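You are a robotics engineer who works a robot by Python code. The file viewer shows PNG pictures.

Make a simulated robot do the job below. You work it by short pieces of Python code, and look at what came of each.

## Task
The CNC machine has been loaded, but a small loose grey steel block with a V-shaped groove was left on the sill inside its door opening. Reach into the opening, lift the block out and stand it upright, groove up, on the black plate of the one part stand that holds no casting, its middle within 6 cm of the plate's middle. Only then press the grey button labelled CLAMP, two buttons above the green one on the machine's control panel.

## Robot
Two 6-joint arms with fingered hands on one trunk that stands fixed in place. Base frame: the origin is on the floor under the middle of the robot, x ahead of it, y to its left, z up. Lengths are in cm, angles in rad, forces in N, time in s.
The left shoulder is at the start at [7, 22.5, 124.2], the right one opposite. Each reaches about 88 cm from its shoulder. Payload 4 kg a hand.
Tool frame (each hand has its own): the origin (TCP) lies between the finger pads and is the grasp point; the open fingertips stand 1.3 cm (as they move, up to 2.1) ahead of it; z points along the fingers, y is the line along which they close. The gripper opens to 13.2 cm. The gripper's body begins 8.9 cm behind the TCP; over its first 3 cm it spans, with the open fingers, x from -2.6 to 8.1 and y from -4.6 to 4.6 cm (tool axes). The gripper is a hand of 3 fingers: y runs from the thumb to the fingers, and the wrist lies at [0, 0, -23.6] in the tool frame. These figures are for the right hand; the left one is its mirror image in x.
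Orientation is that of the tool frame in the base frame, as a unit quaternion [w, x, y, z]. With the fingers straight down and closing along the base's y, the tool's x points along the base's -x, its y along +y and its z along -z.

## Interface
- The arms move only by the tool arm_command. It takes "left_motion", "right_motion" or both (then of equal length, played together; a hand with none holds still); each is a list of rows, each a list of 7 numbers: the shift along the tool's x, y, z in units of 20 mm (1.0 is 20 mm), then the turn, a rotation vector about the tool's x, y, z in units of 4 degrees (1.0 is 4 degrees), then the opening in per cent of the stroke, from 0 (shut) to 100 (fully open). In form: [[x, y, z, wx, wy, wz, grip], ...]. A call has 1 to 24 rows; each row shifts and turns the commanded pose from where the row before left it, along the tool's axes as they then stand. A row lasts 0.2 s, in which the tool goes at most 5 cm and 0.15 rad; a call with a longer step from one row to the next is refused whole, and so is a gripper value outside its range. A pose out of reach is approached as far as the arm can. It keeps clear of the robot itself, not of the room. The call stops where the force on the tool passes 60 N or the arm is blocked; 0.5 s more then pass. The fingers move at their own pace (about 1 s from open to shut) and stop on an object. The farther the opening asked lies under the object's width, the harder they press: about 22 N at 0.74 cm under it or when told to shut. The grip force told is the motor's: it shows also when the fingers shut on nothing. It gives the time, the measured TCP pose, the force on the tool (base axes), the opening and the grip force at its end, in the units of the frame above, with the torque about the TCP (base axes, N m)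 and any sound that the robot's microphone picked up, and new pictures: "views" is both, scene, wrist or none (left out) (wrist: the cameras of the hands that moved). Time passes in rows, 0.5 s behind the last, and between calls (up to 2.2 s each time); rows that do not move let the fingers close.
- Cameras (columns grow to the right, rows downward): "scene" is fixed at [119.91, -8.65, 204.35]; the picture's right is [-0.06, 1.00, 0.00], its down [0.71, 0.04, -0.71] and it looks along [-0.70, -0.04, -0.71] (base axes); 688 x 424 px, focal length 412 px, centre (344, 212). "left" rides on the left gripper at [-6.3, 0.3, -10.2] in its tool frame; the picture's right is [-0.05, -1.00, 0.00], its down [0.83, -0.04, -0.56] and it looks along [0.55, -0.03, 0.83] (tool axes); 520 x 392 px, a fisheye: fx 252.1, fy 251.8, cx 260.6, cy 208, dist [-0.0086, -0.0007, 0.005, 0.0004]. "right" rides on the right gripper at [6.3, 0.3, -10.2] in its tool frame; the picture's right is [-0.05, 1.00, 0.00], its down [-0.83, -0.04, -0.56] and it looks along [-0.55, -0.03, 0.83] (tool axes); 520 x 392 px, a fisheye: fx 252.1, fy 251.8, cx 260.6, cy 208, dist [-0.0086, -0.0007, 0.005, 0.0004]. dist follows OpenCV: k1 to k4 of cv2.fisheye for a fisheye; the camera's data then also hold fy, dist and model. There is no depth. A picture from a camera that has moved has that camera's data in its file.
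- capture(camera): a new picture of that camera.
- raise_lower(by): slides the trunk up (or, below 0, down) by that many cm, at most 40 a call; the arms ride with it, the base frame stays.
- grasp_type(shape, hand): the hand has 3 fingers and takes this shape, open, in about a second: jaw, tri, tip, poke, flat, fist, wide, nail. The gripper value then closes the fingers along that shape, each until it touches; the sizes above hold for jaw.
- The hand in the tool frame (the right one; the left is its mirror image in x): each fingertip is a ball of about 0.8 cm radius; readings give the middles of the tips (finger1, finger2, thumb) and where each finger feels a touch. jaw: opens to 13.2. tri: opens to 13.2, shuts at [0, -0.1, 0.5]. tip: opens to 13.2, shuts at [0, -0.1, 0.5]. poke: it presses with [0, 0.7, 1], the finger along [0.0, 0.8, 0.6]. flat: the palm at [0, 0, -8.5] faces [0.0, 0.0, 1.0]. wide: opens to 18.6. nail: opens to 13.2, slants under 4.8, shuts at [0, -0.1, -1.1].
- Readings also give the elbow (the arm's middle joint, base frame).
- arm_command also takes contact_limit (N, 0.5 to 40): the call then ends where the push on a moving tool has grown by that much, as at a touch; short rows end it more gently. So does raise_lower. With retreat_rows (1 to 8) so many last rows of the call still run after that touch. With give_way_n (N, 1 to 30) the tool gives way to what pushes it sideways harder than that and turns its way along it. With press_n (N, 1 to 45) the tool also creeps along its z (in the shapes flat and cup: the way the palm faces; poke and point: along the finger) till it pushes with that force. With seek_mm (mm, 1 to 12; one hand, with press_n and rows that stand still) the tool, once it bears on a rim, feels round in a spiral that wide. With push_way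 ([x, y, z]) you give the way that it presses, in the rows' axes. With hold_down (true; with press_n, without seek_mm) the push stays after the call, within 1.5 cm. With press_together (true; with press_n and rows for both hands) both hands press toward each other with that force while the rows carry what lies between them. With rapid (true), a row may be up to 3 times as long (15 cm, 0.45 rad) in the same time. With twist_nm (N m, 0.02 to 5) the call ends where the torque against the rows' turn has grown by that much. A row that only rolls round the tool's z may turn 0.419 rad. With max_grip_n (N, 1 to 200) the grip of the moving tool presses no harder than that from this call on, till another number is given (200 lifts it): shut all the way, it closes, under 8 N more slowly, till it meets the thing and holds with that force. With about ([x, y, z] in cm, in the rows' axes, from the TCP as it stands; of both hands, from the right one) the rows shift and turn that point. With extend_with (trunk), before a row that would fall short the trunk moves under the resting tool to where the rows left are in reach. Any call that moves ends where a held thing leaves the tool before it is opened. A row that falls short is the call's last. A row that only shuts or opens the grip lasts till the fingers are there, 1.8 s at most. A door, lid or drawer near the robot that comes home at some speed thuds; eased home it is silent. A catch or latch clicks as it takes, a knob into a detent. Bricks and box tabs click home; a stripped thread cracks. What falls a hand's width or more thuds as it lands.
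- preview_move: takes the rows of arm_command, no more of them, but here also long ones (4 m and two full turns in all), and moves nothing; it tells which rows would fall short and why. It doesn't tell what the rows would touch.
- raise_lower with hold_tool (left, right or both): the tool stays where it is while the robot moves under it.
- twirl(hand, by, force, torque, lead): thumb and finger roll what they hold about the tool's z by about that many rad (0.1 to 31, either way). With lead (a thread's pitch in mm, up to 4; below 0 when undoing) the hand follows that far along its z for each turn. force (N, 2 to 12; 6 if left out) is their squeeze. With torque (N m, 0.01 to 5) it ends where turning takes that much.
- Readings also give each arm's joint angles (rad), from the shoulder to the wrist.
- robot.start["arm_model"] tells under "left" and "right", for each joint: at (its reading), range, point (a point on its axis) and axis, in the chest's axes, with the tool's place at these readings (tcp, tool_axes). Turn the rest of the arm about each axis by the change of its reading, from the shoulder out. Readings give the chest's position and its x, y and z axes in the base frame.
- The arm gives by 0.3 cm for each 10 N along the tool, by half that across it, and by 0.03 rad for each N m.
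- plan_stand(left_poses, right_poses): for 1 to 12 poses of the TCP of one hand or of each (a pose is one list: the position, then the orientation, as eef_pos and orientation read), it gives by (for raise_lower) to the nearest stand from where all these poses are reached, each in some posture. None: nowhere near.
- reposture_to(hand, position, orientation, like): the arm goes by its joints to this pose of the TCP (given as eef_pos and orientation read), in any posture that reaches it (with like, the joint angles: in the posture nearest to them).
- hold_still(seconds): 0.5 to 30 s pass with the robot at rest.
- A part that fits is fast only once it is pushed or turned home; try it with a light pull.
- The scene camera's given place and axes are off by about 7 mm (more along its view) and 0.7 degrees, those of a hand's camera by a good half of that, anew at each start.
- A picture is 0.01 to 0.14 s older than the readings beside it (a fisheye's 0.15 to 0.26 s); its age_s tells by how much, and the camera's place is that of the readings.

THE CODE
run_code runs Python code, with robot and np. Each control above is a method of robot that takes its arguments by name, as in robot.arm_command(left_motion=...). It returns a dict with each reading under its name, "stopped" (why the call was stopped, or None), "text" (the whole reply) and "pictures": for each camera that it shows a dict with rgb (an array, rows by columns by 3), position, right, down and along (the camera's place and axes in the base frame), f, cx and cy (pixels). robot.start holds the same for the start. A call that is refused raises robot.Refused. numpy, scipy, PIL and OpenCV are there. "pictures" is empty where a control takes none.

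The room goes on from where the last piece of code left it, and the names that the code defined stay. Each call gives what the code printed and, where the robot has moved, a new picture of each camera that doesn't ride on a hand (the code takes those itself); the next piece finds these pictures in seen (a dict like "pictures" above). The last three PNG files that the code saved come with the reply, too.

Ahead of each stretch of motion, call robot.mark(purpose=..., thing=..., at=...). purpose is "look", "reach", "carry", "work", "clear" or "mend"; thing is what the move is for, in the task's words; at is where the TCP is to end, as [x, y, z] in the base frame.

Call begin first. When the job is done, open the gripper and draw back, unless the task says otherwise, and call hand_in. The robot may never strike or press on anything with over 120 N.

Request:
begin()

```text
The code runs in /workdir/runs/start0.
time_s: 0.0
left_eef_pos: [54.84, 22.5, 137.91]
left_orientation: [-0.001, -0.001, 1.0, 0.0]
left_contact_force: [0.1, 0.4, 0.6]
left_ft_torque: [0.01, 0.01, -0.02]
left_opening: 13.2
left_gripper_force: 0.1
left_shape: jaw
left_fingertips: [[-1.27, 7.43, 0.46], [1.15, 7.41, 0.52], [0.06, -7.51, 0.4]]
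left_joint angles: [2.78, 0.0, 0.0, 1.011, 0.0, -1.754, 1.571]
left_elbow: [21.1, 22.24, 153.47]
right_eef_pos: [54.75, -22.52, 124.1]
right_orientation: [-0.001, -0.001, 1.0, 0.0]
right_contact_force: [-0.4, -1.0, -0.7]
right_ft_torque: [0.01, 0.02, 0.02]
right_opening: 13.2
right_gripper_force: 0.1
right_shape: jaw
right_fingertips: [[1.18, 7.37, 0.47], [-1.18, 7.38, 0.44], [0.04, -7.5, 0.41]]
right_joint angles: [2.808, 0.0, 0.0, 1.489, 0.0, -1.304, -1.571]
right_elbow: [20.55, -22.47, 153.71]
trunk travel left (down, up): [-77.5, 6.5]
chest position: [2.55, 0.01, 124.18]
chest axes: [[0.9998, 0.0, -0.0191], [0.0, 1.0, 0.0], [0.0191, 0.0, 0.9998]]
at 0 s; pictures: scene
```

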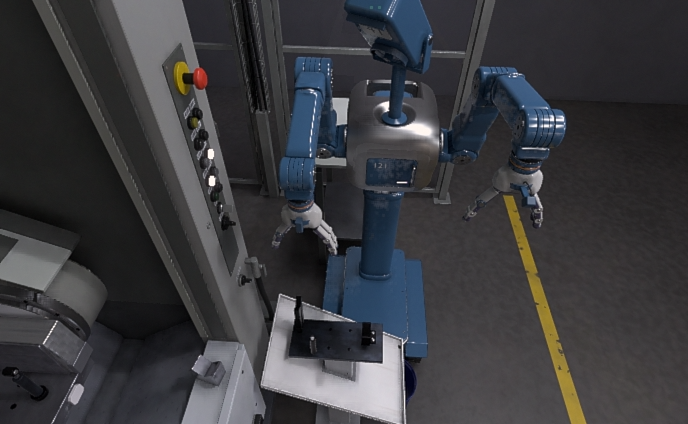

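```python
from PIL import Image
import json
print(robot.start.keys())
print(robot.start["arm_model"])
s=robot.start["pictures"]["scene"]
print({k:v for k,v in s.items() if k!='rgb'})
P={}
for c in ['scene','left','right']:
    r=robot.capture(camera=c)
    p=r['pictures'][c]; P[c]=p
    print(c,{k:v for k,v in p.items() if k!='rgb'})
    im=Image.fromarray(p['rgb']); im=im.resize((im.width*2,im.height*2),Image.LANCZOS); im.save(c+'0.png')
```

```text
dict_keys(['stopped', 'text', 'time_s', 'left_eef_pos', 'left_orientation', 'left_contact_force', 'left_ft_torque', 'left_opening', 'left_gripper_force', 'left_shape', 'left_fingertips', 'left_joint angles', 'left_elbow', 'right_eef_pos', 'right_orientation', 'right_contact_force', 'right_ft_torque', 'right_opening', 'right_gripper_force', 'right_shape', 'right_fingertips', 'right_joint angles', 'right_elbow', 'trunk travel left (down, up)', 'chest position', 'chest axes', 'pictures', 'arm_model'])
{'left': {'at': [2.78048, 0.0, 0.0, 1.00967, 0.0, -1.75353, 1.5708], 'range': [[-1.15192, 2.96706], [-0.40143, 2.56563], [0.0, 0.0], [0.03491, 2.51327], [-2.86234, 2.86234], [-2.00713, 2.00713], [-3.00197, 3.00197]], 'point': [[4.62, 15.5, 0.13], [4.62, 22.5, 0.13], [7.87, 22.5, 9.25], [18.27, 22.5, 29.52], [27.53, 22.5, 34.65], [48.6, 22.5, 39.34], [48.8, 22.5, 33.85]], 'axis': [[0.0, -1.0, 0.0], [-0.9421, 0.0, 0.3354], [0.0, 0.0, 0.0], [0.0, 1.0, -0.0001], [-0.9761, 0.0, -0.2173], [0.0, -1.0, 0.0], [-0.0364, 0.0, 0.9993]], 'slides': [False, False, False, False, False, False, False], 'tcp': [49.46, 22.5, 15.72], 'tool_axes': [[-0.9993, 0.0, -0.0364], [0.0, 1.0, 0.0], [0.0364, 0.0, -0.9993]]}, 'right': {'at': [2.80893, 0.0, 0.0, 1.48789, 0.0, -1.30341, -1.5708], 'range': [[-1.15192, 2.96706], [-0.40143, 2.56563], [0.0, 0.0], [0.03491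, 2.51327], [-2.86234, 2.86234], [-2.00713, 2.00713], [-3.00197, 3.00197]], 'point': [[4.62, -15.5, 0.13], [4.62, -22.5, 0.13], [7.61, -22.5, 9.34], [17.42, -22.5, 29.89], [28.0, -22.5, 30.49], [49.01, -22.5, 25.56], [49.21, -22.5, 20.06]], 'axis': [[0.0, -1.0, 0.0], [0.9513, 0.0, -0.3083], [0.0, 0.0, 0.0], [0.0, 1.0, 0.0], [0.9735, 0.0, -0.2285], [0.0, -1.0, 0.0001], [0.0369, -0.0001, -0.9993]], 'slides': [False, False, False, False, False, False, False], 'tcp': [49.88, -22.5, 1.94], 'tool_axes': [[-0.9993, 0.0, -0.0369], [0.0, 1.0, -0.0001], [0.0369, -0.0001, -0.9993]]}}
{'position': array([119.91,  -8.65, 204.35]), 'right': array([-0.0626,  0.998 ,  0.    ]), 'down': array([ 0.7077,  0.0444, -0.7051]), 'along': array([-0.7038, -0.0441, -0.7091]), 'f': 412.0, 'cx': 344.0, 'cy': 212.0, 'age_s': 0.024}
scene {'position': array([119.91,  -8.65, 204.35]), 'right': array([-0.0626,  0.998 ,  0.    ]), 'down': array([ 0.7077,  0.0444, -0.7051]), 'along': array([-0.7038, -0.0441, -0.7091]), 'f': 412.0, 'cx': 344.0, 'cy': 212.0, 'age_s': 0.024}
left {'position': array([ 61.07,  22.79, 148.01]), 'right': array([ 5.210e-02, -9.987e-01,  9.000e-04]), 'down': array([-0.8301, -0.0428,  0.5559]), 'along': array([-0.555 , -0.0297, -0.8313]), 'f': 252.1, 'cx': 260.6, 'cy': 208.0, 'fy': 251.8, 'dist': array([-0.0086, -0.0007,  0.005 ,  0.0004]), 'model': 'fisheye', 'age_s': 0.186}
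right {'position': array([ 48.42, -22.19, 134.19]), 'right': array([ 0.053 ,  0.9986, -0.0019]), 'down': array([ 0.8312, -0.043 ,  0.5543]), 'along': array([ 0.5535, -0.031 , -0.8323]), 'f': 252.1, 'cx': 260.6, 'cy': 208.0, 'fy': 251.8, 'dist': array([-0.0086, -0.0007,  0.005 ,  0.0004]), 'model': 'fisheye', 'age_s': 0.205}
at 0 s; pictures: scene0.png, left0.png, right0.png
```

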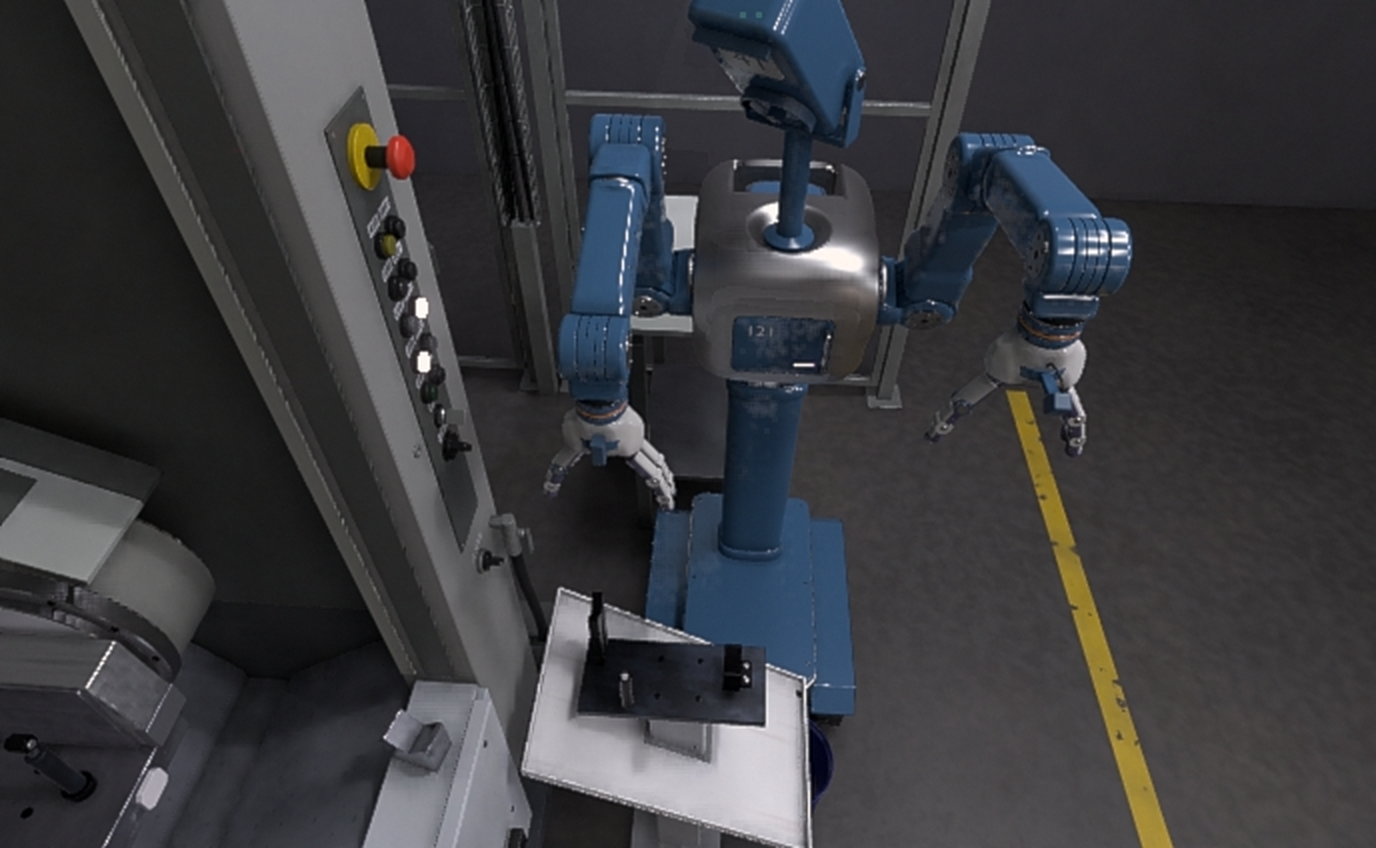

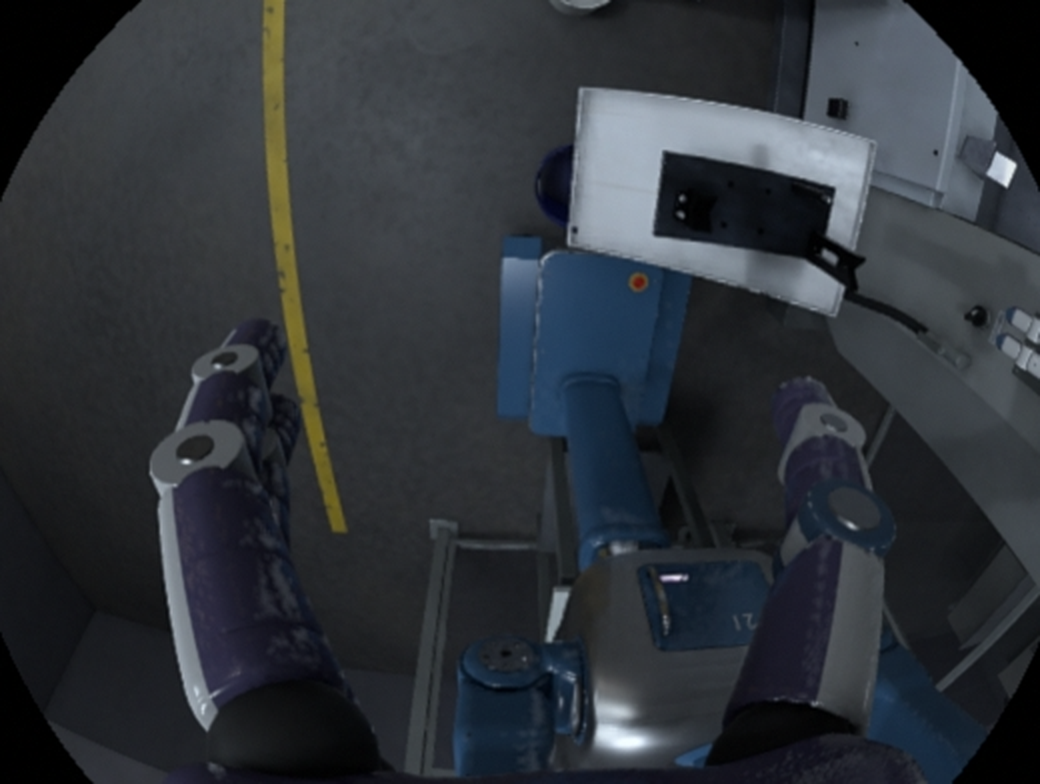

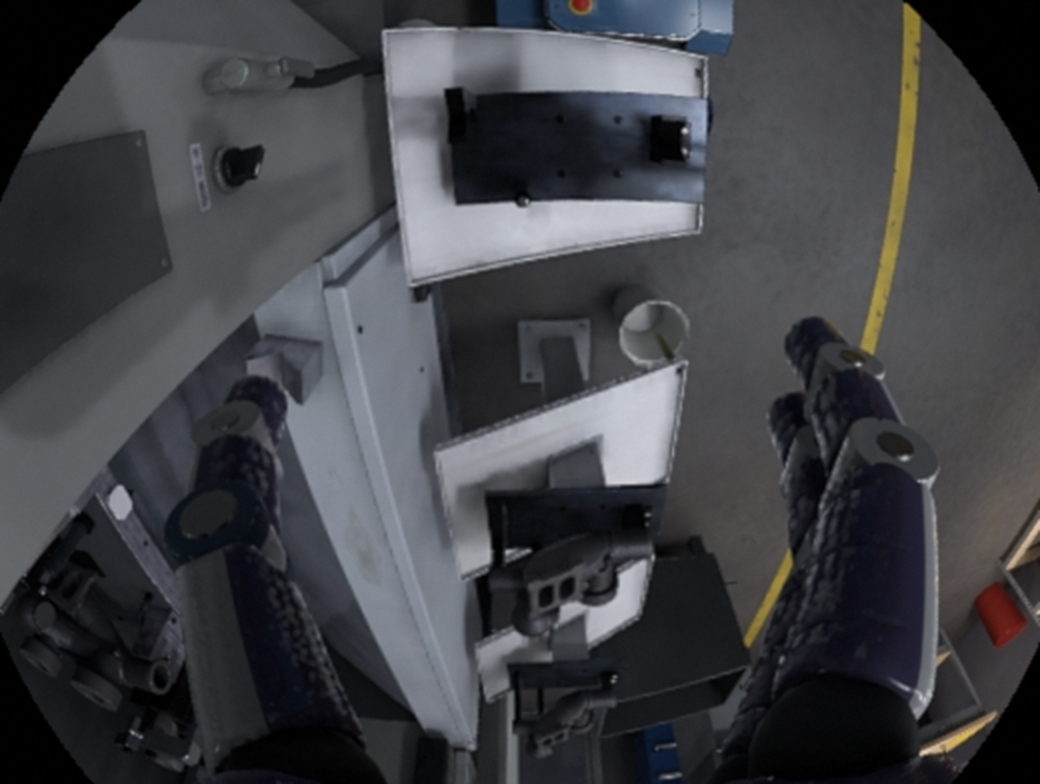

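```python
import cv2
from PIL import ImageDraw
from scipy.spatial.transform import Rotation as Rot
def ray(p,u,v):
    if p.get('model')=='fisheye':
        K=np.array([[p['f'],0,p['cx']],[0,p['fy'],p['cy']],[0,0,1.]])
        x=(u-p['cx'])/p['f']; y=(v-p['cy'])/p['fy']; td=np.hypot(x,y); th=td; k=p['dist']
        for i in range(20): th=td/(1+k[0]*th**2+k[1]*th**4+k[2]*th**6+k[3]*th**8)
        d=np.array([x/td*np.sin(th),y/td*np.sin(th),np.cos(th)])
    else:
        d=np.array([(u-p['cx'])/p['f'],(v-p['cy'])/p['f'],1.])
    w=d[0]*p['right']+d[1]*p['down']+d[2]*p['along']
    return np.array(p['position']),w/np.linalg.norm(w)
def proj(p,X):
    d=np.array(X,float)-p['position']; c=np.array([d@p['right'],d@p['down'],d@p['along']])
    if p.get('model')=='fisheye':
        r=np.hypot(c[0],c[1]); th=np.arctan2(r,c[2]); k=p['dist']
        td=th*(1+k[0]*th**2+k[1]*th**4+k[2]*th**6+k[3]*th**8)
        return np.array([p['cx']+p['f']*td*c[0]/r,p['cy']+p['fy']*td*c[1]/r])
    return np.array([p['cx']+p['f']*c[0]/c[2],p['cy']+p['f']*c[1]/c[2]])
def tri(*obs):
    A=np.zeros((3,3));b=np.zeros(3);R=[]
    for p,u,v in obs:
        o,d=ray(p,u,v);M=np.eye(3)-np.outer(d,d);A+=M;b+=M@o;R.append((o,M))
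    X=np.linalg.solve(A,b)
    return X.round(2),[round(float(np.linalg.norm(M@(X-o))),2) for o,M in R]
def onz(p,u,v,z):
    o,d=ray(p,u,v);return (o+d*(z-o[2])/d[2]).round(2)
def crop(p,box,name,sc=8,gain=1.0,gamma=1.0,step=10,pts=None,grid=True):
    a=p['rgb'].astype(float)/255
    a=np.clip(a*gain,0,1)**gamma
    im=Image.fromarray((a*255).astype(np.uint8)).crop(box)
    im=im.resize((im.width*sc,im.height*sc),Image.BICUBIC)
    d=ImageDraw.Draw(im)
    if grid:
      for u in range((box[0]//step+1)*step,box[2],step):
        x=(u-box[0]+.5)*sc; d.line([(x,0),(x,8)],fill='yellow'); d.text((x+2,8),str(u),fill='yellow')
        for v in range((box[1]//step+1)*step,box[3],step):
            y=(v-box[1]+.5)*sc; d.ellipse([x-1,y-1,x+1,y+1],fill='yellow')
      for v in range((box[1]//step+1)*step,box[3],step):
        y=(v-box[1]+.5)*sc; d.line([(0,y),(8,y)],fill='yellow'); d.text((10,y-5),str(v),fill='yellow')
    if pts is not None:
        for q in pts:
            x=(q[0]-box[0]+.5)*sc;y=(q[1]-box[1]+.5)*sc
            d.ellipse([x-3,y-3,x+3,y+3],outline='red')
    im.save(name)
crop(P['scene'],(175,330,265,410),'a.png',sc=11)
crop(P['right'],(105,140,195,220),'b.png',sc=11,gain=1.5)
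crop(P['left'],(450,45,520,115),'c.png',sc=12,gain=1.3)
```

```text
at 0 s; pictures: a.png, b.png, c.png
```

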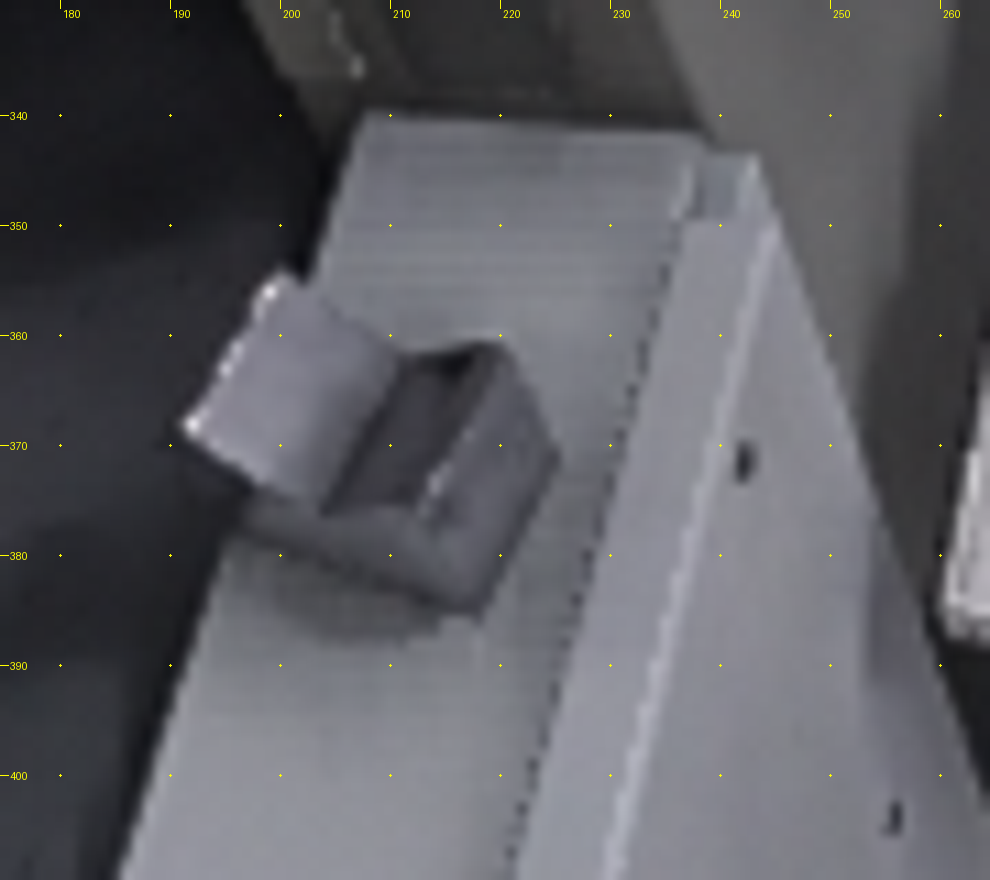

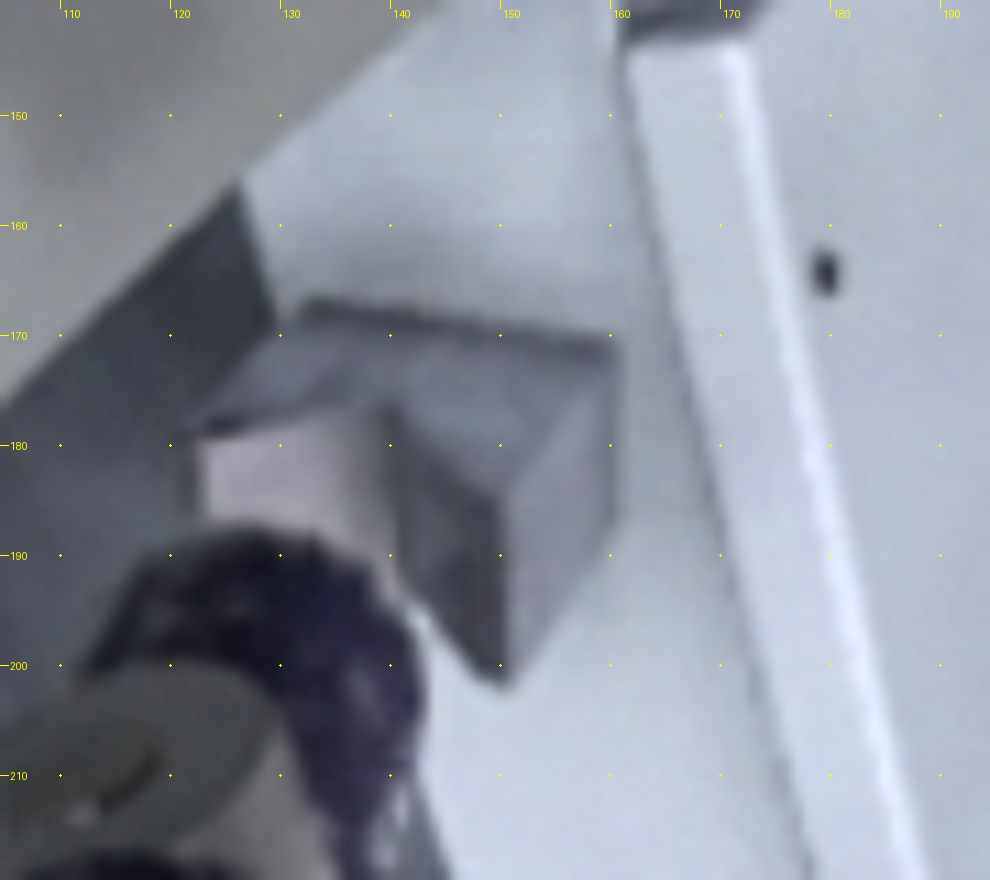

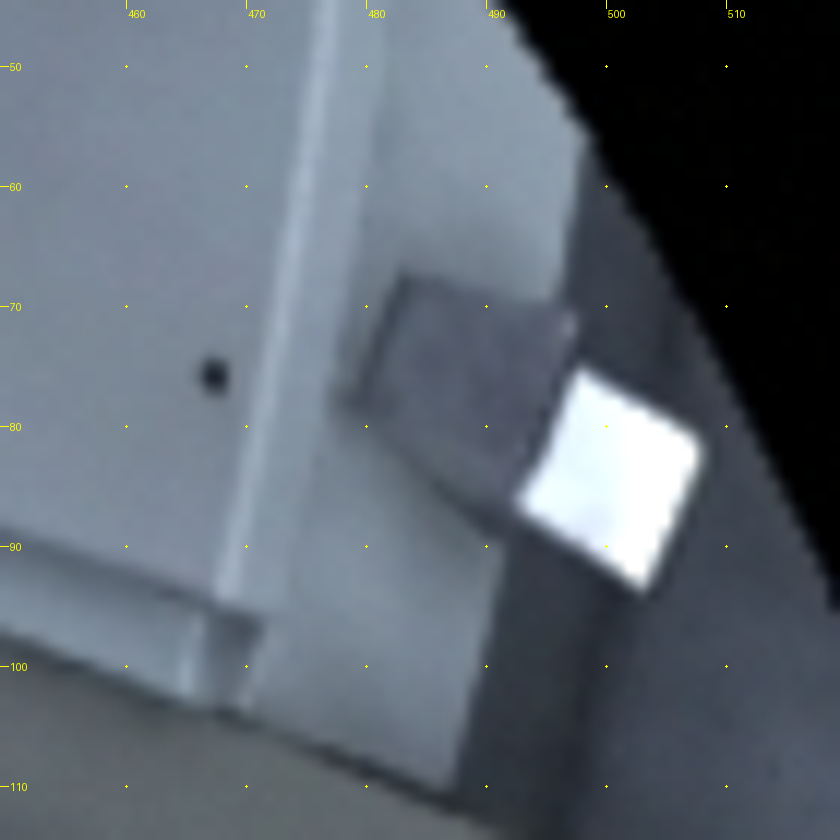

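```python
S,L,R=P['scene'],P['left'],P['right']
print('top -y sx',tri((S,199.5,354.5),(R,122.5,179),(L,503,93.5)),tri((S,199.5,354.5),(R,122.5,179)))
print('top -y lx',tri((S,191.5,368),(L,508,81.5)))
print('top +y sx',tri((S,219.5,361),(R,150,184.5)))
print('top +y lx',tri((S,212.5,376.5),(R,150.5,202),(L,497.5,70.5)),tri((S,212.5,376.5),(R,150.5,202)))
print('bot +y sx',tri((S,225,371),(R,160.5,171),(L,479,78)),tri((S,225,371),(R,160.5,171)))
print('bot +y lx',tri((S,218,385.5),(R,160.5,187),(L,483,67)),tri((S,218,385.5),(R,160.5,187)))
print('hole',tri((S,242.2,371.5),(R,179.5,164.3),(L,467.3,75.8)))
crop(S,(250,280,420,424),'a.png',sc=6,gamma=.7)
crop(R,(185,5,365,150),'b.png',sc=6,gamma=.7)
crop(L,(275,35,445,165),'c.png',sc=6,gamma=.7)
```

```text
top -y sx (array([ 68.48, -53.34,  90.17]), [1.0, 0.09, 0.97]) (array([ 68.15, -53.26,  91.04]), [0.42, 0.42])
top -y lx (array([ 72.83, -54.11,  90.61]), [1.09, 1.09])
top +y sx (array([ 69.87, -46.74,  91.44]), [0.5, 0.5])
top +y lx (array([ 74.55, -47.75,  90.36]), [0.89, 0.2, 0.96]) (array([ 74.2 , -47.74,  91.25]), [0.28, 0.28])
bot +y sx (array([ 70.26, -46.58,  83.95]), [1.09, 0.09, 1.09]) (array([ 69.87, -46.56,  85.03]), [0.41, 0.41])
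bot +y lx (array([ 74.49, -47.61,  83.87]), [0.97, 0.16, 1.05]) (array([ 74.08, -47.61,  84.84]), [0.3, 0.3])
hole (array([ 69.47, -41.89,  82.79]), [0.94, 0.17, 0.97])
at 0 s; pictures: a.png, b.png, c.png
```

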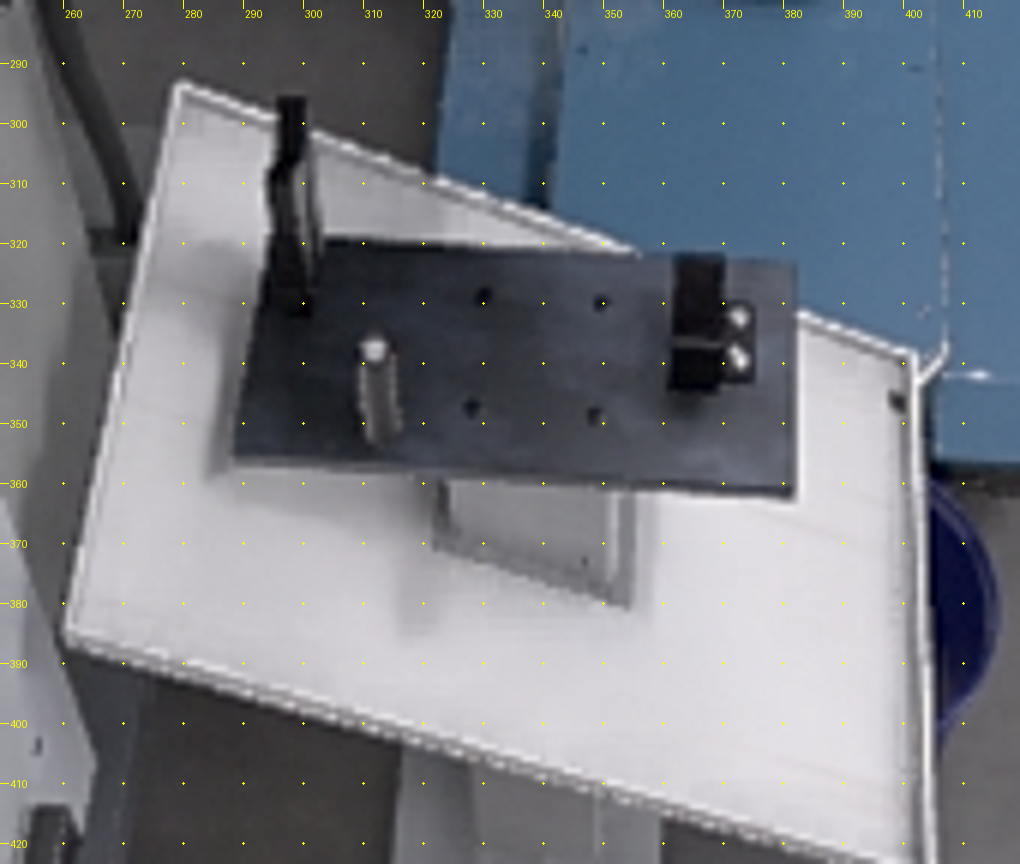

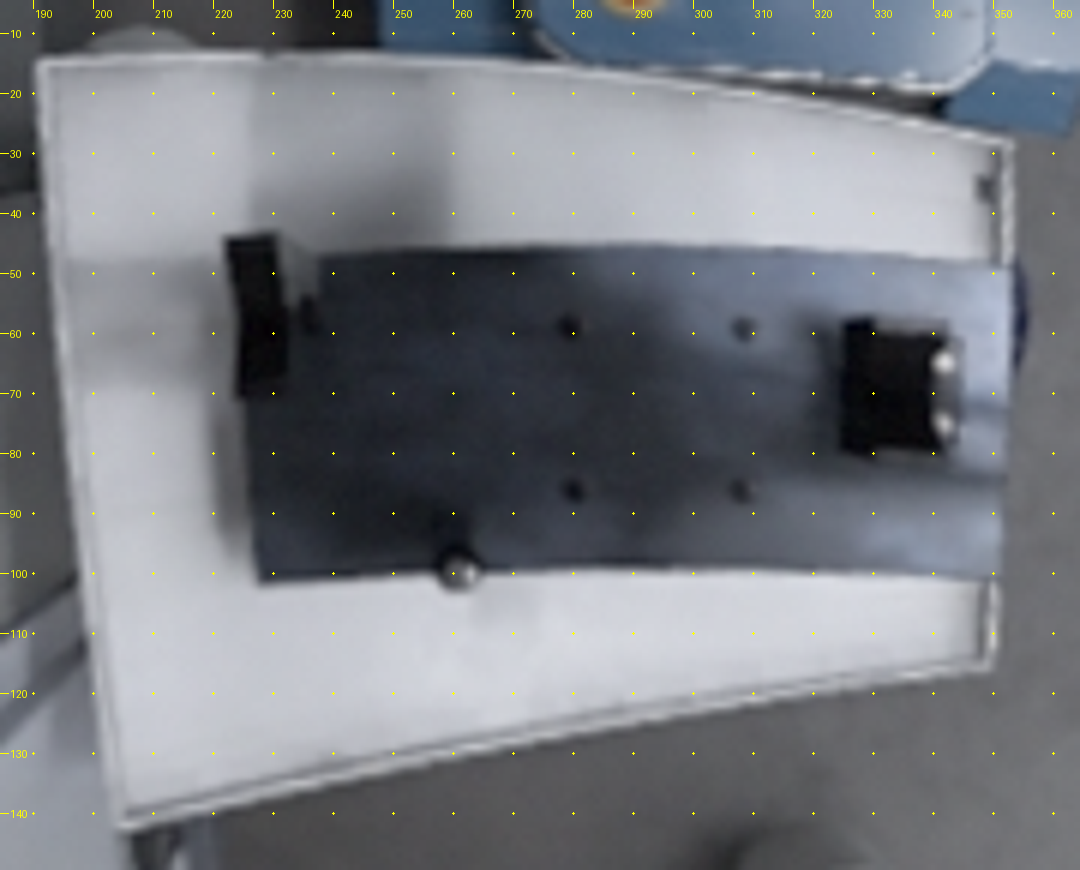

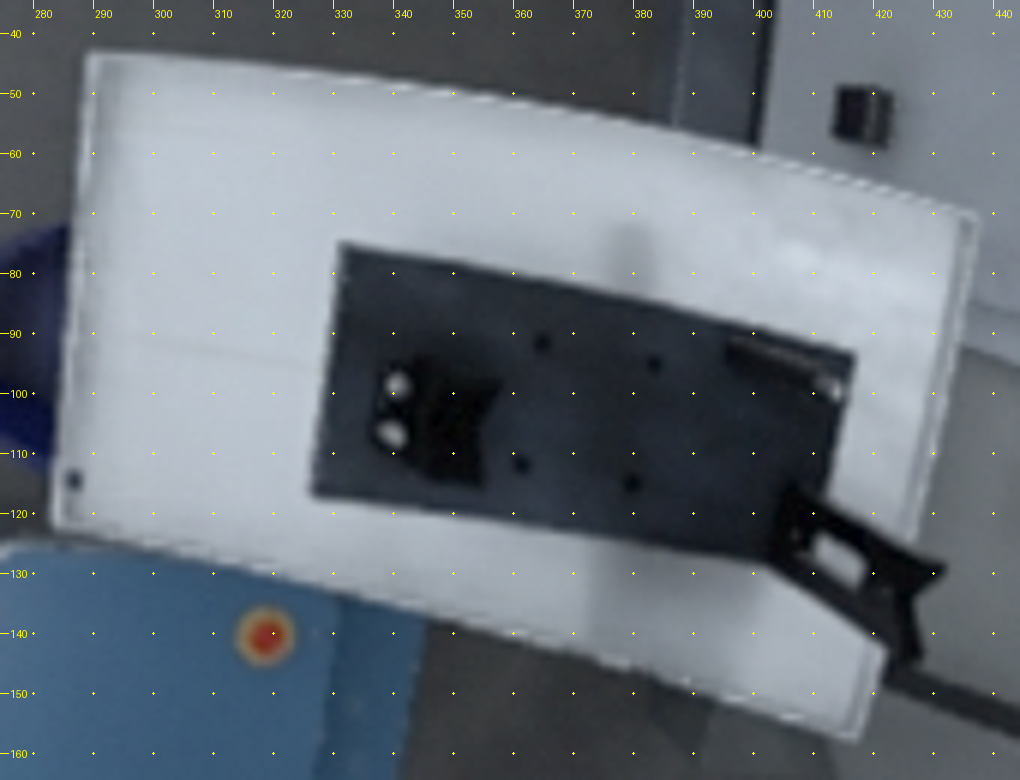

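```python
crop(S,(160,85,260,205),'a.png',sc=9,gamma=.7)
crop(S,(180,170,280,300),'b.png',sc=8,gamma=.7)
crop(R,(0,0,200,200),'c.png',sc=5,gamma=.8)
```

```text
at 0 s; pictures: a.png, b.png, c.png
```

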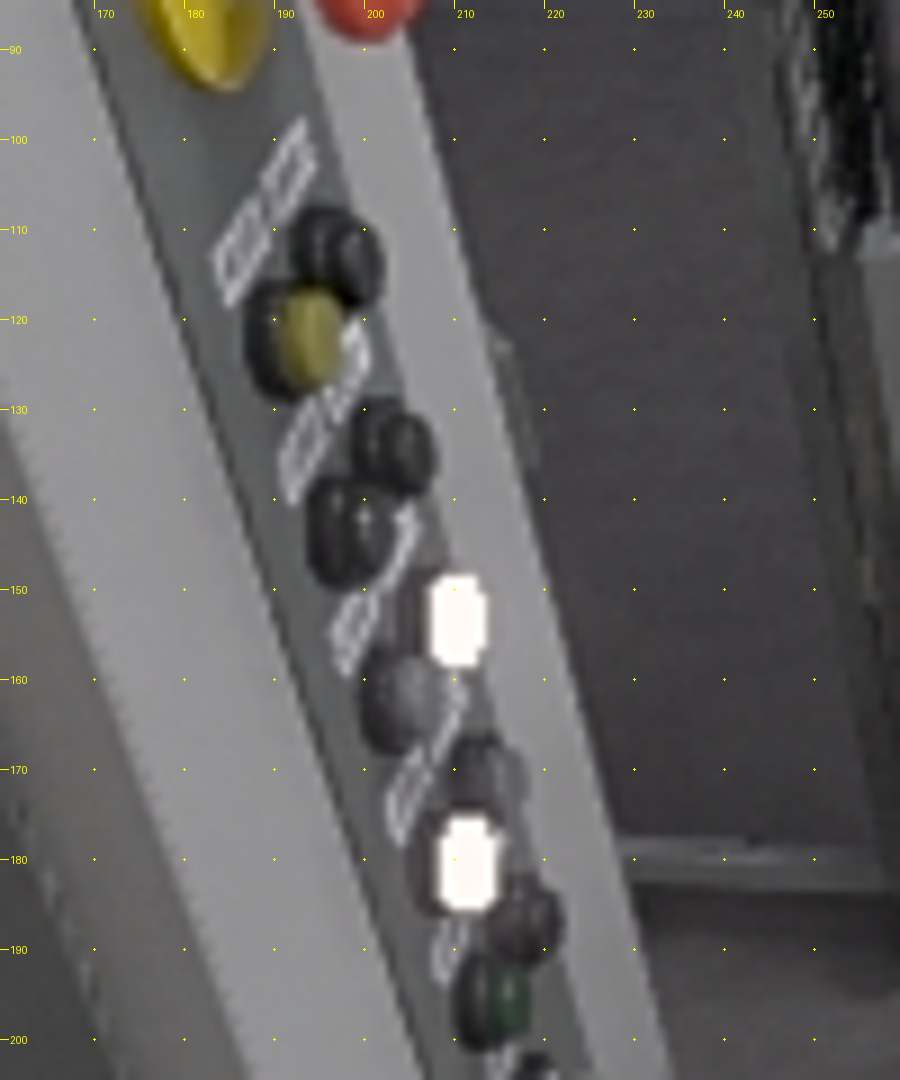

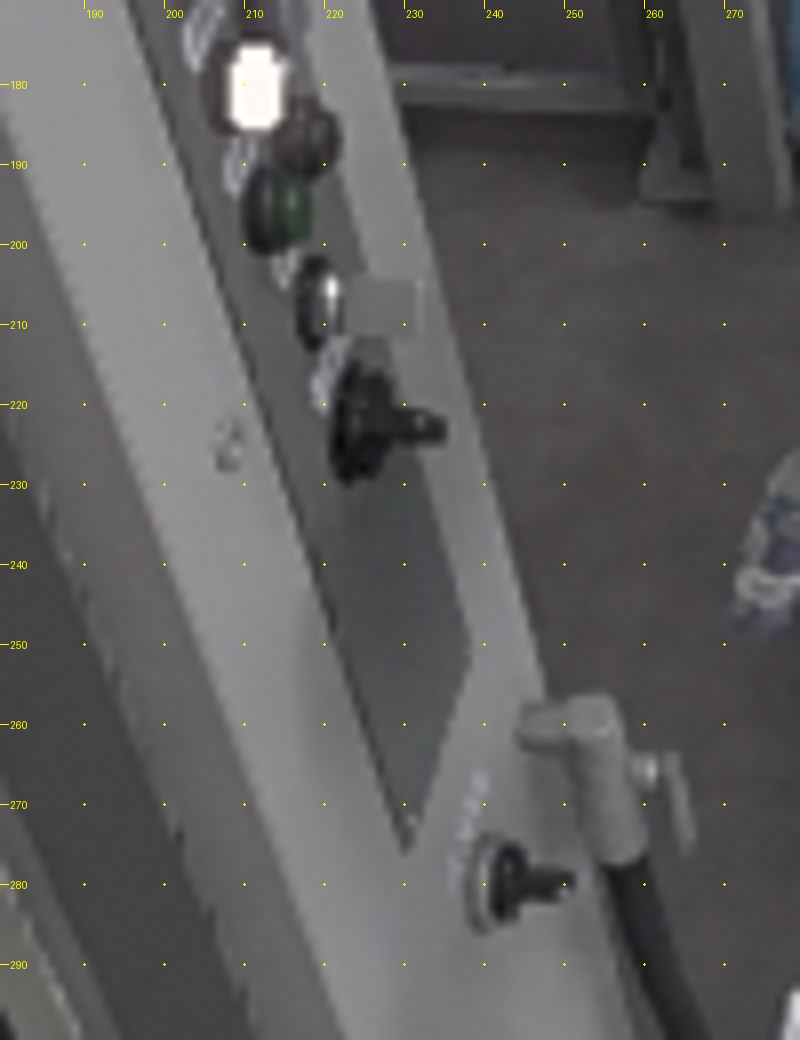

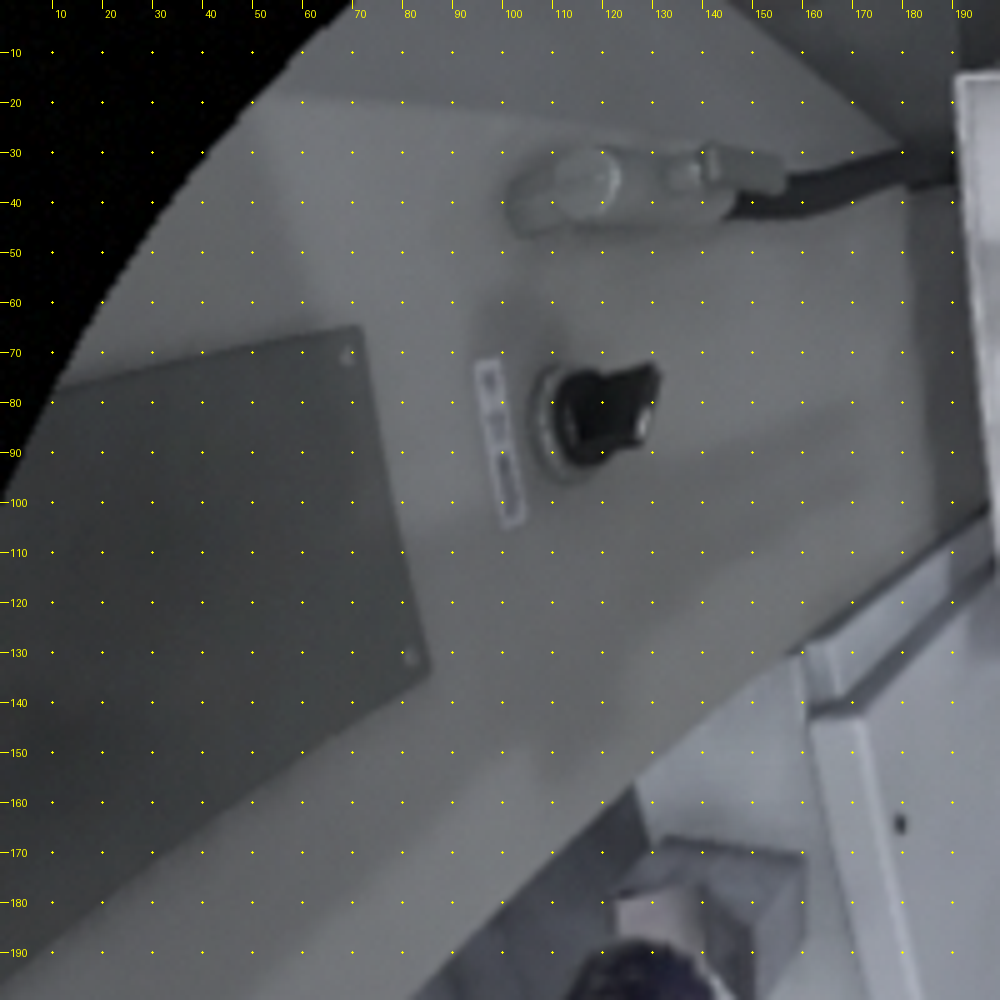

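```python
from scipy.optimize import least_squares
obs={
'hA':dict(S=(330.2,328.7),R=(279.5,59),L=(380,115)),
'hB':dict(S=(349.7,329.9),R=(308.3,59.2),L=(361.4,112)),
'hC':dict(S=(328.2,347.2),R=(280,86.3),L=(383.6,95.2)),
'hD':dict(S=(348.6,348.6),R=(308,86.2),L=(365,91.6)),
'p_sl':dict(S=(382.3,323),R=(353,48.7),L=(326.3,117.2)),
'p_ll':dict(S=(382,361.5),R=(351,101.3),L=(331,74.8)),
'p_ls':dict(S=(288.3,355.3),R=(227.3,102),L=(417,93.5)),
'pin':dict(S=(311.8,337.3),R=(261,99.3),L=(413,99)),
't_ss':dict(S=(279,293.3),R=(190.8,14.5),L=(417,158)),
't_sl':dict(S=(402.5,338.3),R=(353,28),L=(283,122.5)),
't_ls':dict(S=(260,386),R=(204,143),L=(437.3,70)),
't_ll':dict(R=(350,116),L=(289,43.2)),
'drain':dict(S=(399,346.3),R=(348.7,35.7),L=(287,114.6)),
'b1':dict(S=(372.5,332.2),R=(341.8,64.8),L=(340,106.7)),
'b2':dict(S=(372.5,339),R=(341.7,75),L=(340.6,98.5)),
'pan_s':dict(S=(238.5,251.5),R=(71.5,64.5)),
'pan_l':dict(S=(230,276.5),R=(85.5,134.5)),
'k_t-s':dict(S=(199.5,354.5),R=(122.5,179),L=(503,93.5)),
'k_t-l':dict(S=(191.5,368),L=(508,81.5)),
'k_t+s':dict(S=(219.5,361),R=(150,184.5)),
'k_t+l':dict(S=(212.5,376.5),R=(150.5,202),L=(497.5,70.5)),
'k_b+s':dict(S=(225,371),R=(160.5,171),L=(479,78)),
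'k_b+l':dict(S=(218,385.5),R=(160.5,187),L=(483,67)),
'hole':dict(S=(242.2,371.5),R=(179.5,164.3),L=(467.3,75.8)),
}
def adj(p,x):
    q=dict(p); M=np.stack([p['right'],p['down'],p['along']],1)
    M2=M@Rot.from_rotvec(x[3:6]).as_matrix()
    q['position']=p['position']+M@x[:3]; q['right'],q['down'],q['along']=M2.T
    return q
def bundle(obs,cams,grp,sig=0.6):
    G=sorted(set(grp.values())); names=list(obs)
    X0=np.array([tri(*[(cams[c],*uv) for c,uv in obs[n].items()])[0] for n in names])
    def res(v):
        cs={c:adj(cams[c],v[6*G.index(grp[c]):][:6]) for c in cams}
        X=v[6*len(G):].reshape(-1,3); r=[]
        for n,x in zip(names,X):
            for c,uv in obs[n].items(): r+=list((proj(cs[c],x)-uv)/sig)
        for i,g in enumerate(G):
            k=1 if g=='S' else .6
            r+=list(v[6*i:6*i+3]/(np.array([.4,.4,.7])*k))+list(v[6*i+3:6*i+6]/(np.radians(.45)*k))
        return np.array(r)
    o=least_squares(res,np.r_[np.zeros(6*len(G)),X0.ravel()],loss='soft_l1')
    v=o.x
    cor={g:v[6*i:6*i+6] for i,g in enumerate(G)}
    X={n:x for n,x in zip(names,v[6*len(G):].reshape(-1,3))}
    return cor,X,np.sqrt(np.mean(res(v)**2))*sig
cams=dict(S=S,L=L,R=R);grp=dict(S='S',L='L',R='R')
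cor,X,e=bundle(obs,cams,grp)
print(e);print({g:(c[:3].round(2),np.degrees(c[3:]).round(2)) for g,c in cor.items()})
for n,x in X.items(): print(n,x.round(2))
Sa,La,Ra=adj(S,cor['S']),adj(L,cor['L']),adj(R,cor['R'])
```

```text
0.19028204466671314
{'L': (array([ 0.02,  0.04, -0.09]), array([ 0.05, -0.03,  0.42])), 'R': (array([-0.02, -0.02,  0.01]), array([ 0.12,  0.17, -0.12])), 'S': (array([ 0.1 ,  0.13, -0.01]), array([-0.58,  0.12, -0.03]))}
hA [ 48.07 -17.69  70.64]
hB [ 48.08 -10.72  70.63]
hC [ 55.02 -17.78  70.56]
hD [ 55.04 -10.83  70.57]
p_sl [44.62  0.81 70.37]
p_ll [58.67  0.8  70.01]
p_ls [ 58.43 -31.12  70.07]
pin [ 56.72 -22.62  80.65]
t_ss [ 34.31 -38.34  70.05]
t_sl [34.65 11.41 41.08]
t_ls [ 69.14 -38.63  69.74]
t_ll [69.32 11.27 40.73]
drain [37.95  9.92 40.3 ]
b1 [49.08 -2.67 71.94]
b2 [51.69 -2.6  71.85]
pan_s [ 44.26 -44.8  107.43]
pan_l [ 53.64 -44.84 107.63]
k_t-s [ 68.78 -53.57  89.62]
k_t-l [ 73.19 -54.29  90.2 ]
k_t+s [ 70.56 -46.94  89.93]
k_t+l [ 74.93 -47.97  89.84]
k_b+s [ 70.6  -46.83  83.25]
k_b+l [ 74.86 -47.86  83.2 ]
hole [ 69.83 -42.13  82.04]
at 0 s; pictures: none, as the robot has not moved
```

```python
def ony(p,u,v,y):
    o,d=ray(p,u,v);return (o+d*(y-o[1])/d[1]).round(2)
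def onx(p,u,v,x):
    o,d=ray(p,u,v);return (o+d*(x-o[0])/d[0]).round(2)
print('sill inner corner',onz(Sa,207.5,339.5,83.2),onz(La,487,111,83.2),tri((Sa,207.5,339.5),(La,487,111)))
print('sill inner edge',onz(Sa,185.5,409,83.2),onz(La,498.5,56,83.2),onz(Ra,126.5,156,83.2))
print('sill outer at jamb',onz(Sa,238,341.5,83.2))
print('lip',tri((Sa,236.5,349.5),(Ra,161.5,143.5),(La,471.5,96.5)),tri((Sa,245,350),(Ra,172,143.5),(La,467.5,95)))
print('lip2',tri((Sa,237.5,344),(Ra,158.5,131),(La,469.5,103.5)),tri((Sa,243.3,343.5),(La,464.5,102.5)))
print('jamb front edge',[ony(Sa,u,v,-44.8) for u,v in [(238,341.5),(200,245),(160,160),(104,0)]])
print('jamb R',[ony(Ra,u,v,-44.8) for u,v in [(158,130),(126.5,156),(82,200),(0,290)]])
print('V bottom',tri((Sa,211,361.5),(Ra,139.5,176)))
print('b-s',onz(Ra,131.5,167,83.2),'b-l',onz(Sa,196,378,83.2))
print('tall post',tri((Sa,298,296),(Ra,226,44),(La,426,144)),tri((Sa,296.5,308),(Ra,227.5,70),(La,431,129.5)))
print('low post',tri((Sa,366,322),(Ra,335,58),(La,353,115.5)),tri((Sa,365,336.5),(Ra,335,80),(La,356,98)))
for n,uv in dict(green=(216,195.5),lit=(211.5,180.5),grey=(206.5,161.5),blk=(201,143),yel=(194,122),lit2=(210.5,153.5),estop=(201,78)).items():
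    print(n,ony(Sa,*uv,-43.2))
print('knob',tri((Sa,250,280),(Ra,129,81)))
print('valve',tri((Sa,254,258),(Ra,117,35)),tri((Sa,265.5,275),(Ra,156,36)))
print(robot.start['text'])
```

```text
sill inner corner [ 60.93 -55.05  83.2 ] [ 61.   -54.98  83.2 ] (array([ 60.97, -55.02,  83.2 ]), [0.04, 0.04])
sill inner edge [ 81.82 -55.09  83.2 ] [ 81.49 -55.17  83.2 ] [ 65.8  -54.95  83.2 ]
sill outer at jamb [ 60.99 -45.3   83.2 ]
lip (array([ 63.74, -44.99,  83.33]), [0.1, 0.13, 0.13]) (array([ 63.83, -42.27,  83.84]), [0.1, 0.17, 0.25])
lip2 (array([ 61.21, -45.63,  82.22]), [0.14, 0.05, 0.15]) (array([ 60.8 , -43.93,  81.59]), [0.03, 0.03])
jamb front edge [array([ 61.79, -44.8 ,  84.84]), array([ 62.09, -44.8 , 131.85]), array([ 64.17, -44.8 , 158.02]), array([ 62.31, -44.8 , 184.18])]
jamb R [array([ 60.46, -44.8 ,  84.12]), array([ 60.41, -44.8 ,  99.  ]), array([ 60.55, -44.8 , 112.41]), array([ 59.79, -44.8 , 127.89])]
V bottom (array([ 69.6 , -50.48,  87.16]), [0.01, 0.01])
b-s [ 68.78 -54.39  83.2 ] b-l [ 73.1  -54.87  83.2 ]
tall post (array([ 44.58, -28.43,  85.2 ]), [0.06, 0.05, 0.03]) (array([ 49.62, -28.27,  85.95]), [0.07, 0.12, 0.06])
low post (array([47.62, -5.5 , 76.26]), [0.36, 0.14, 0.24]) (array([53.  , -5.58, 76.25]), [0.26, 0.21, 0.25])
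green [ 50.78 -43.2  136.75]
lit [ 50.75 -43.2  141.46]
grey [ 50.4  -43.2  146.74]
blk [ 50.36 -43.2  151.72]
yel [ 50.64 -43.2  157.13]
lit2 [ 47.4  -43.2  146.64]
estop [ 41.9  -43.2  162.12]
knob (array([ 48.49, -41.64,  98.86]), [0.09, 0.09])
valve (array([ 41.21, -41.73, 100.44]), [0.09, 0.09]) (array([ 41.67, -39.07,  92.2 ]), [0.08, 0.08])
time_s: 0.0
left_eef_pos: [54.84, 22.5, 137.91]
left_orientation: [-0.001, -0.001, 1.0, 0.0]
left_contact_force: [0.1, 0.4, 0.6]
left_ft_torque: [0.01, 0.01, -0.02]
left_opening: 13.2
left_gripper_force: 0.1
left_shape: jaw
left_fingertips: [[-1.27, 7.43, 0.46], [1.15, 7.41, 0.52], [0.06, -7.51, 0.4]]
left_joint angles: [2.78, 0.0, 0.0, 1.011, 0.0, -1.754, 1.571]
left_elbow: [21.1, 22.24, 153.47]
right_eef_pos: [54.75, -22.52, 124.1]
right_orientation: [-0.001, -0.001, 1.0, 0.0]
right_contact_force: [-0.4, -1.0, -0.7]
right_ft_torque: [0.01, 0.02, 0.02]
right_opening: 13.2
right_gripper_force: 0.1
right_shape: jaw
right_fingertips: [[1.18, 7.37, 0.47], [-1.18, 7.38, 0.44], [0.04, -7.5, 0.41]]
right_joint angles: [2.808, 0.0, 0.0, 1.489, 0.0, -1.304, -1.571]
right_elbow: [20.55, -22.47, 153.71]
trunk travel left (down, up): [-77.5, 6.5]
chest position: [2.55, 0.01, 124.18]
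chest axes: [[0.9998, 0.0, -0.0191], [0.0, 1.0, 0.0], [0.0191, 0.0, 0.9998]]
at 0 s; pictures: none, as the robot has not moved
```

```python
AM=robot.start['arm_model']['right']
def q2R(q): return Rot.from_quat([q[1],q[2],q[3],q[0]]).as_matrix()
def R2q(M):
    q=Rot.from_matrix(M).as_quat(); return [q[3],q[0],q[1],q[2]]
CH=np.array(robot.start['chest position']); CA=np.array(robot.start['chest axes']).T
def fk(q,ch=CH,ca=CA):
    Rm=np.eye(3);t=np.zeros(3);pts=[]
    for i in range(7):
        p=np.array(AM['point'][i]);ax=np.array(AM['axis'][i])
        pts.append(ch+ca@(Rm@p+t))
        if np.linalg.norm(ax)<.5: continue
        Ri=Rot.from_rotvec(ax/np.linalg.norm(ax)*(q[i]-AM['at'][i])).as_matrix()
        t=Rm@(p-Ri@p)+t; Rm=Rm@Ri
    return ch+ca@(Rm@np.array(AM['tcp'])+t), ca@Rm@np.array(AM['tool_axes']).T, pts
q0=np.array(robot.start['right_joint angles'])
p,M,pts=fk(q0);print(p,M.round(3),np.round(pts,1))
rng=np.array(AM['range']);idx=[0,1,3,4,5,6]
def ik(p,M,qi,dz=0):
    ch=CH+[0,0,dz]
    def f(v):
        q=np.zeros(7);q[idx]=v
        a,b,_=fk(q,ch);return np.r_[a-p,20*Rot.from_matrix(b@M.T).as_rotvec()]
    o=least_squares(f,np.clip(np.array(qi)[idx],rng[idx,0]+1e-3,rng[idx,1]-1e-3),bounds=(rng[idx,0],rng[idx,1]))
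    q=np.zeros(7);q[idx]=o.x
    return q,np.linalg.norm(o.fun),fk(q,ch)[2]
Z=np.array([0,0,1.])
def graspR(yaw,tilt,skew):
    g=np.array([np.cos(np.radians(yaw)),np.sin(np.radians(yaw)),0]);a=np.cross(Z,g)
    t=np.radians(tilt);s=np.radians(skew)
    z0=-a*np.sin(t)-Z*np.cos(t); x=a*np.cos(t)-Z*np.sin(t)
    z=z0*np.cos(s)+g*np.sin(s); y=np.cross(z,x)
    return np.stack([x,y,z],1)
C=np.array([71.83,-50.9,85.8])
for tilt in (30,35,40):
  for skew in (13,15,17):
    M=graspR(-13.5,tilt,skew);p=C-M[:,2]*1.2
    q,e,pts=ik(p,M,q0,-18)
    print(tilt,skew,q.round(2),round(e,2),'el',pts[3].round(1),'wr',pts[5].round(1),np.linalg.norm(pts[5]-pts[1]).round(1))
for dz in (-18,-30):
 for yaw in (30,45,60,75,90):
    M=graspR(yaw,35,15);p=np.array([51.6,-15,72.9])-M[:,2]*1.2
    q,e,pts=ik(p,M,[2,0,0,2,.8,-1,-1],dz)
    print(dz,yaw,q.round(2),round(e,2),'el',pts[3].round(1),'wr',pts[5].round(1),'cam',(p+M@[8.1,0,-8.9]).round(1))
```

```text
[ 52.41223465 -22.48999987 125.08918989] [[-1.    -0.     0.015]
 [-0.     1.    -0.   ]
 [-0.015 -0.    -1.   ]] [[  7.2 -15.5 124.2]
 [  7.2 -22.5 124.2]
 [ 10.3 -22.5 133.4]
 [ 20.6 -22.5 153.7]
 [ 31.2 -22.5 154.1]
 [ 52.1 -22.5 148.7]
 [ 52.1 -22.5 143.2]]
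30 13 [ 1.78  0.25  0.    0.4  -0.61 -1.18  0.11] 0.0 el [ 38.4 -30.4 109.9] wr [ 69.2 -37.8 106.8] 63.9
30 15 [ 1.87  0.25  0.    0.57 -0.66 -1.08  0.17] 0.0 el [ 37.9 -30.6 112.6] wr [ 68.4 -37.7 106.6] 63.1
30 17 [ 1.93  0.26  0.    0.69 -0.71 -0.99  0.22] 0.0 el [ 37.4 -30.8 114.3] wr [ 67.5 -37.7 106.4] 62.2
35 13 [ 1.76  0.22  0.    0.39 -0.7  -1.19  0.15] 0.0 el [ 38.7 -29.5 109.2] wr [ 69.6 -36.1 105.6] 63.9
35 15 [ 1.85  0.23  0.    0.57 -0.75 -1.09  0.23] 0.0 el [ 38.2 -29.7 112. ] wr [ 68.8 -36.  105.5] 63.1
35 17 [ 1.91  0.23  0.    0.69 -0.8  -1.02  0.28] 0.0 el [ 37.8 -29.9 113.7] wr [ 68.  -36.  105.3] 62.3
40 13 [ 1.73  0.19  0.    0.37 -0.78 -1.22  0.19] 0.0 el [ 38.9 -28.6 108.2] wr [ 70.  -34.5 104.3] 64.0
40 15 [ 1.82  0.2   0.    0.56 -0.84 -1.12  0.27] 0.0 el [ 38.6 -28.8 111.1] wr [ 69.2 -34.4 104.2] 63.2
40 17 [ 1.88  0.2   0.    0.68 -0.89 -1.04  0.33] 0.0 el [ 38.2 -29.  112.9] wr [ 68.3 -34.4 104. ] 62.3
-18 30 [ 2.29 -0.4   0.    2.09  0.18  0.25 -0.48] 6.17 el [ 31.4  -9.9 123.6] wr [ 41.7 -15.   93.9] cam [43.2 -5.7 76.2]
-18 45 [ 2.29 -0.4   0.    2.18  0.01  0.47 -0.54] 4.26 el [ 31.5  -9.9 123.4] wr [ 38.8 -16.   93. ] cam [41.1 -8.2 76.2]
-18 60 [ 2.38 -0.4   0.    2.07  2.26 -0.19 -3.  ] 5.55 el [ 29.9  -9.9 125.6] wr [ 42.9 -14.8  97. ] cam [ 39.7 -11.1  76.2]
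-18 75 [ 2.39 -0.4   0.    2.07  2.03 -0.23 -3.  ] 6.12 el [ 29.6  -9.9 125.9] wr [ 43.2 -14.8  97.5] cam [ 39.1 -14.4  76.2]
-18 90 [ 2.33 -0.1   0.    1.99  1.5  -0.26 -3.  ] 6.6 el [ 32.5 -19.3 126.2] wr [ 46.  -20.3  97.3] cam [ 39.4 -17.6  76.2]
-30 30 [ 2.68 -0.4   0.    2.15  1.01 -0.14 -1.38] 6.71 el [ 23.   -9.9 119.5] wr [ 42.3 -15.7  94.9] cam [43.2 -5.7 76.2]
-30 45 [ 2.7  -0.4   0.    2.26  2.28 -0.23 -2.88] 4.89 el [ 22.5  -9.9 119.8] wr [ 39.3 -16.9  93.7] cam [41.1 -8.2 76.2]
-30 60 [ 2.73 -0.4   0.    2.28  2.19 -0.31 -3.  ] 2.9 el [ 21.9  -9.9 120.2] wr [ 38.8 -17.1  94.1] cam [ 39.7 -11.1  76.2]
-30 75 [ 2.74 -0.4   0.    2.27  1.97 -0.35 -3.  ] 2.42 el [ 21.4  -9.9 120.4] wr [ 39.1 -17.   94.8] cam [ 39.1 -14.4  76.2]
-30 90 [ 2.7  -0.1   0.    2.2   1.51 -0.3  -3.  ] 3.34 el [ 23.6 -19.1 121.9] wr [ 41.5 -20.8  95.6] cam [ 39.4 -17.6  76.2]
at 0 s; pictures: none, as the robot has not moved
```

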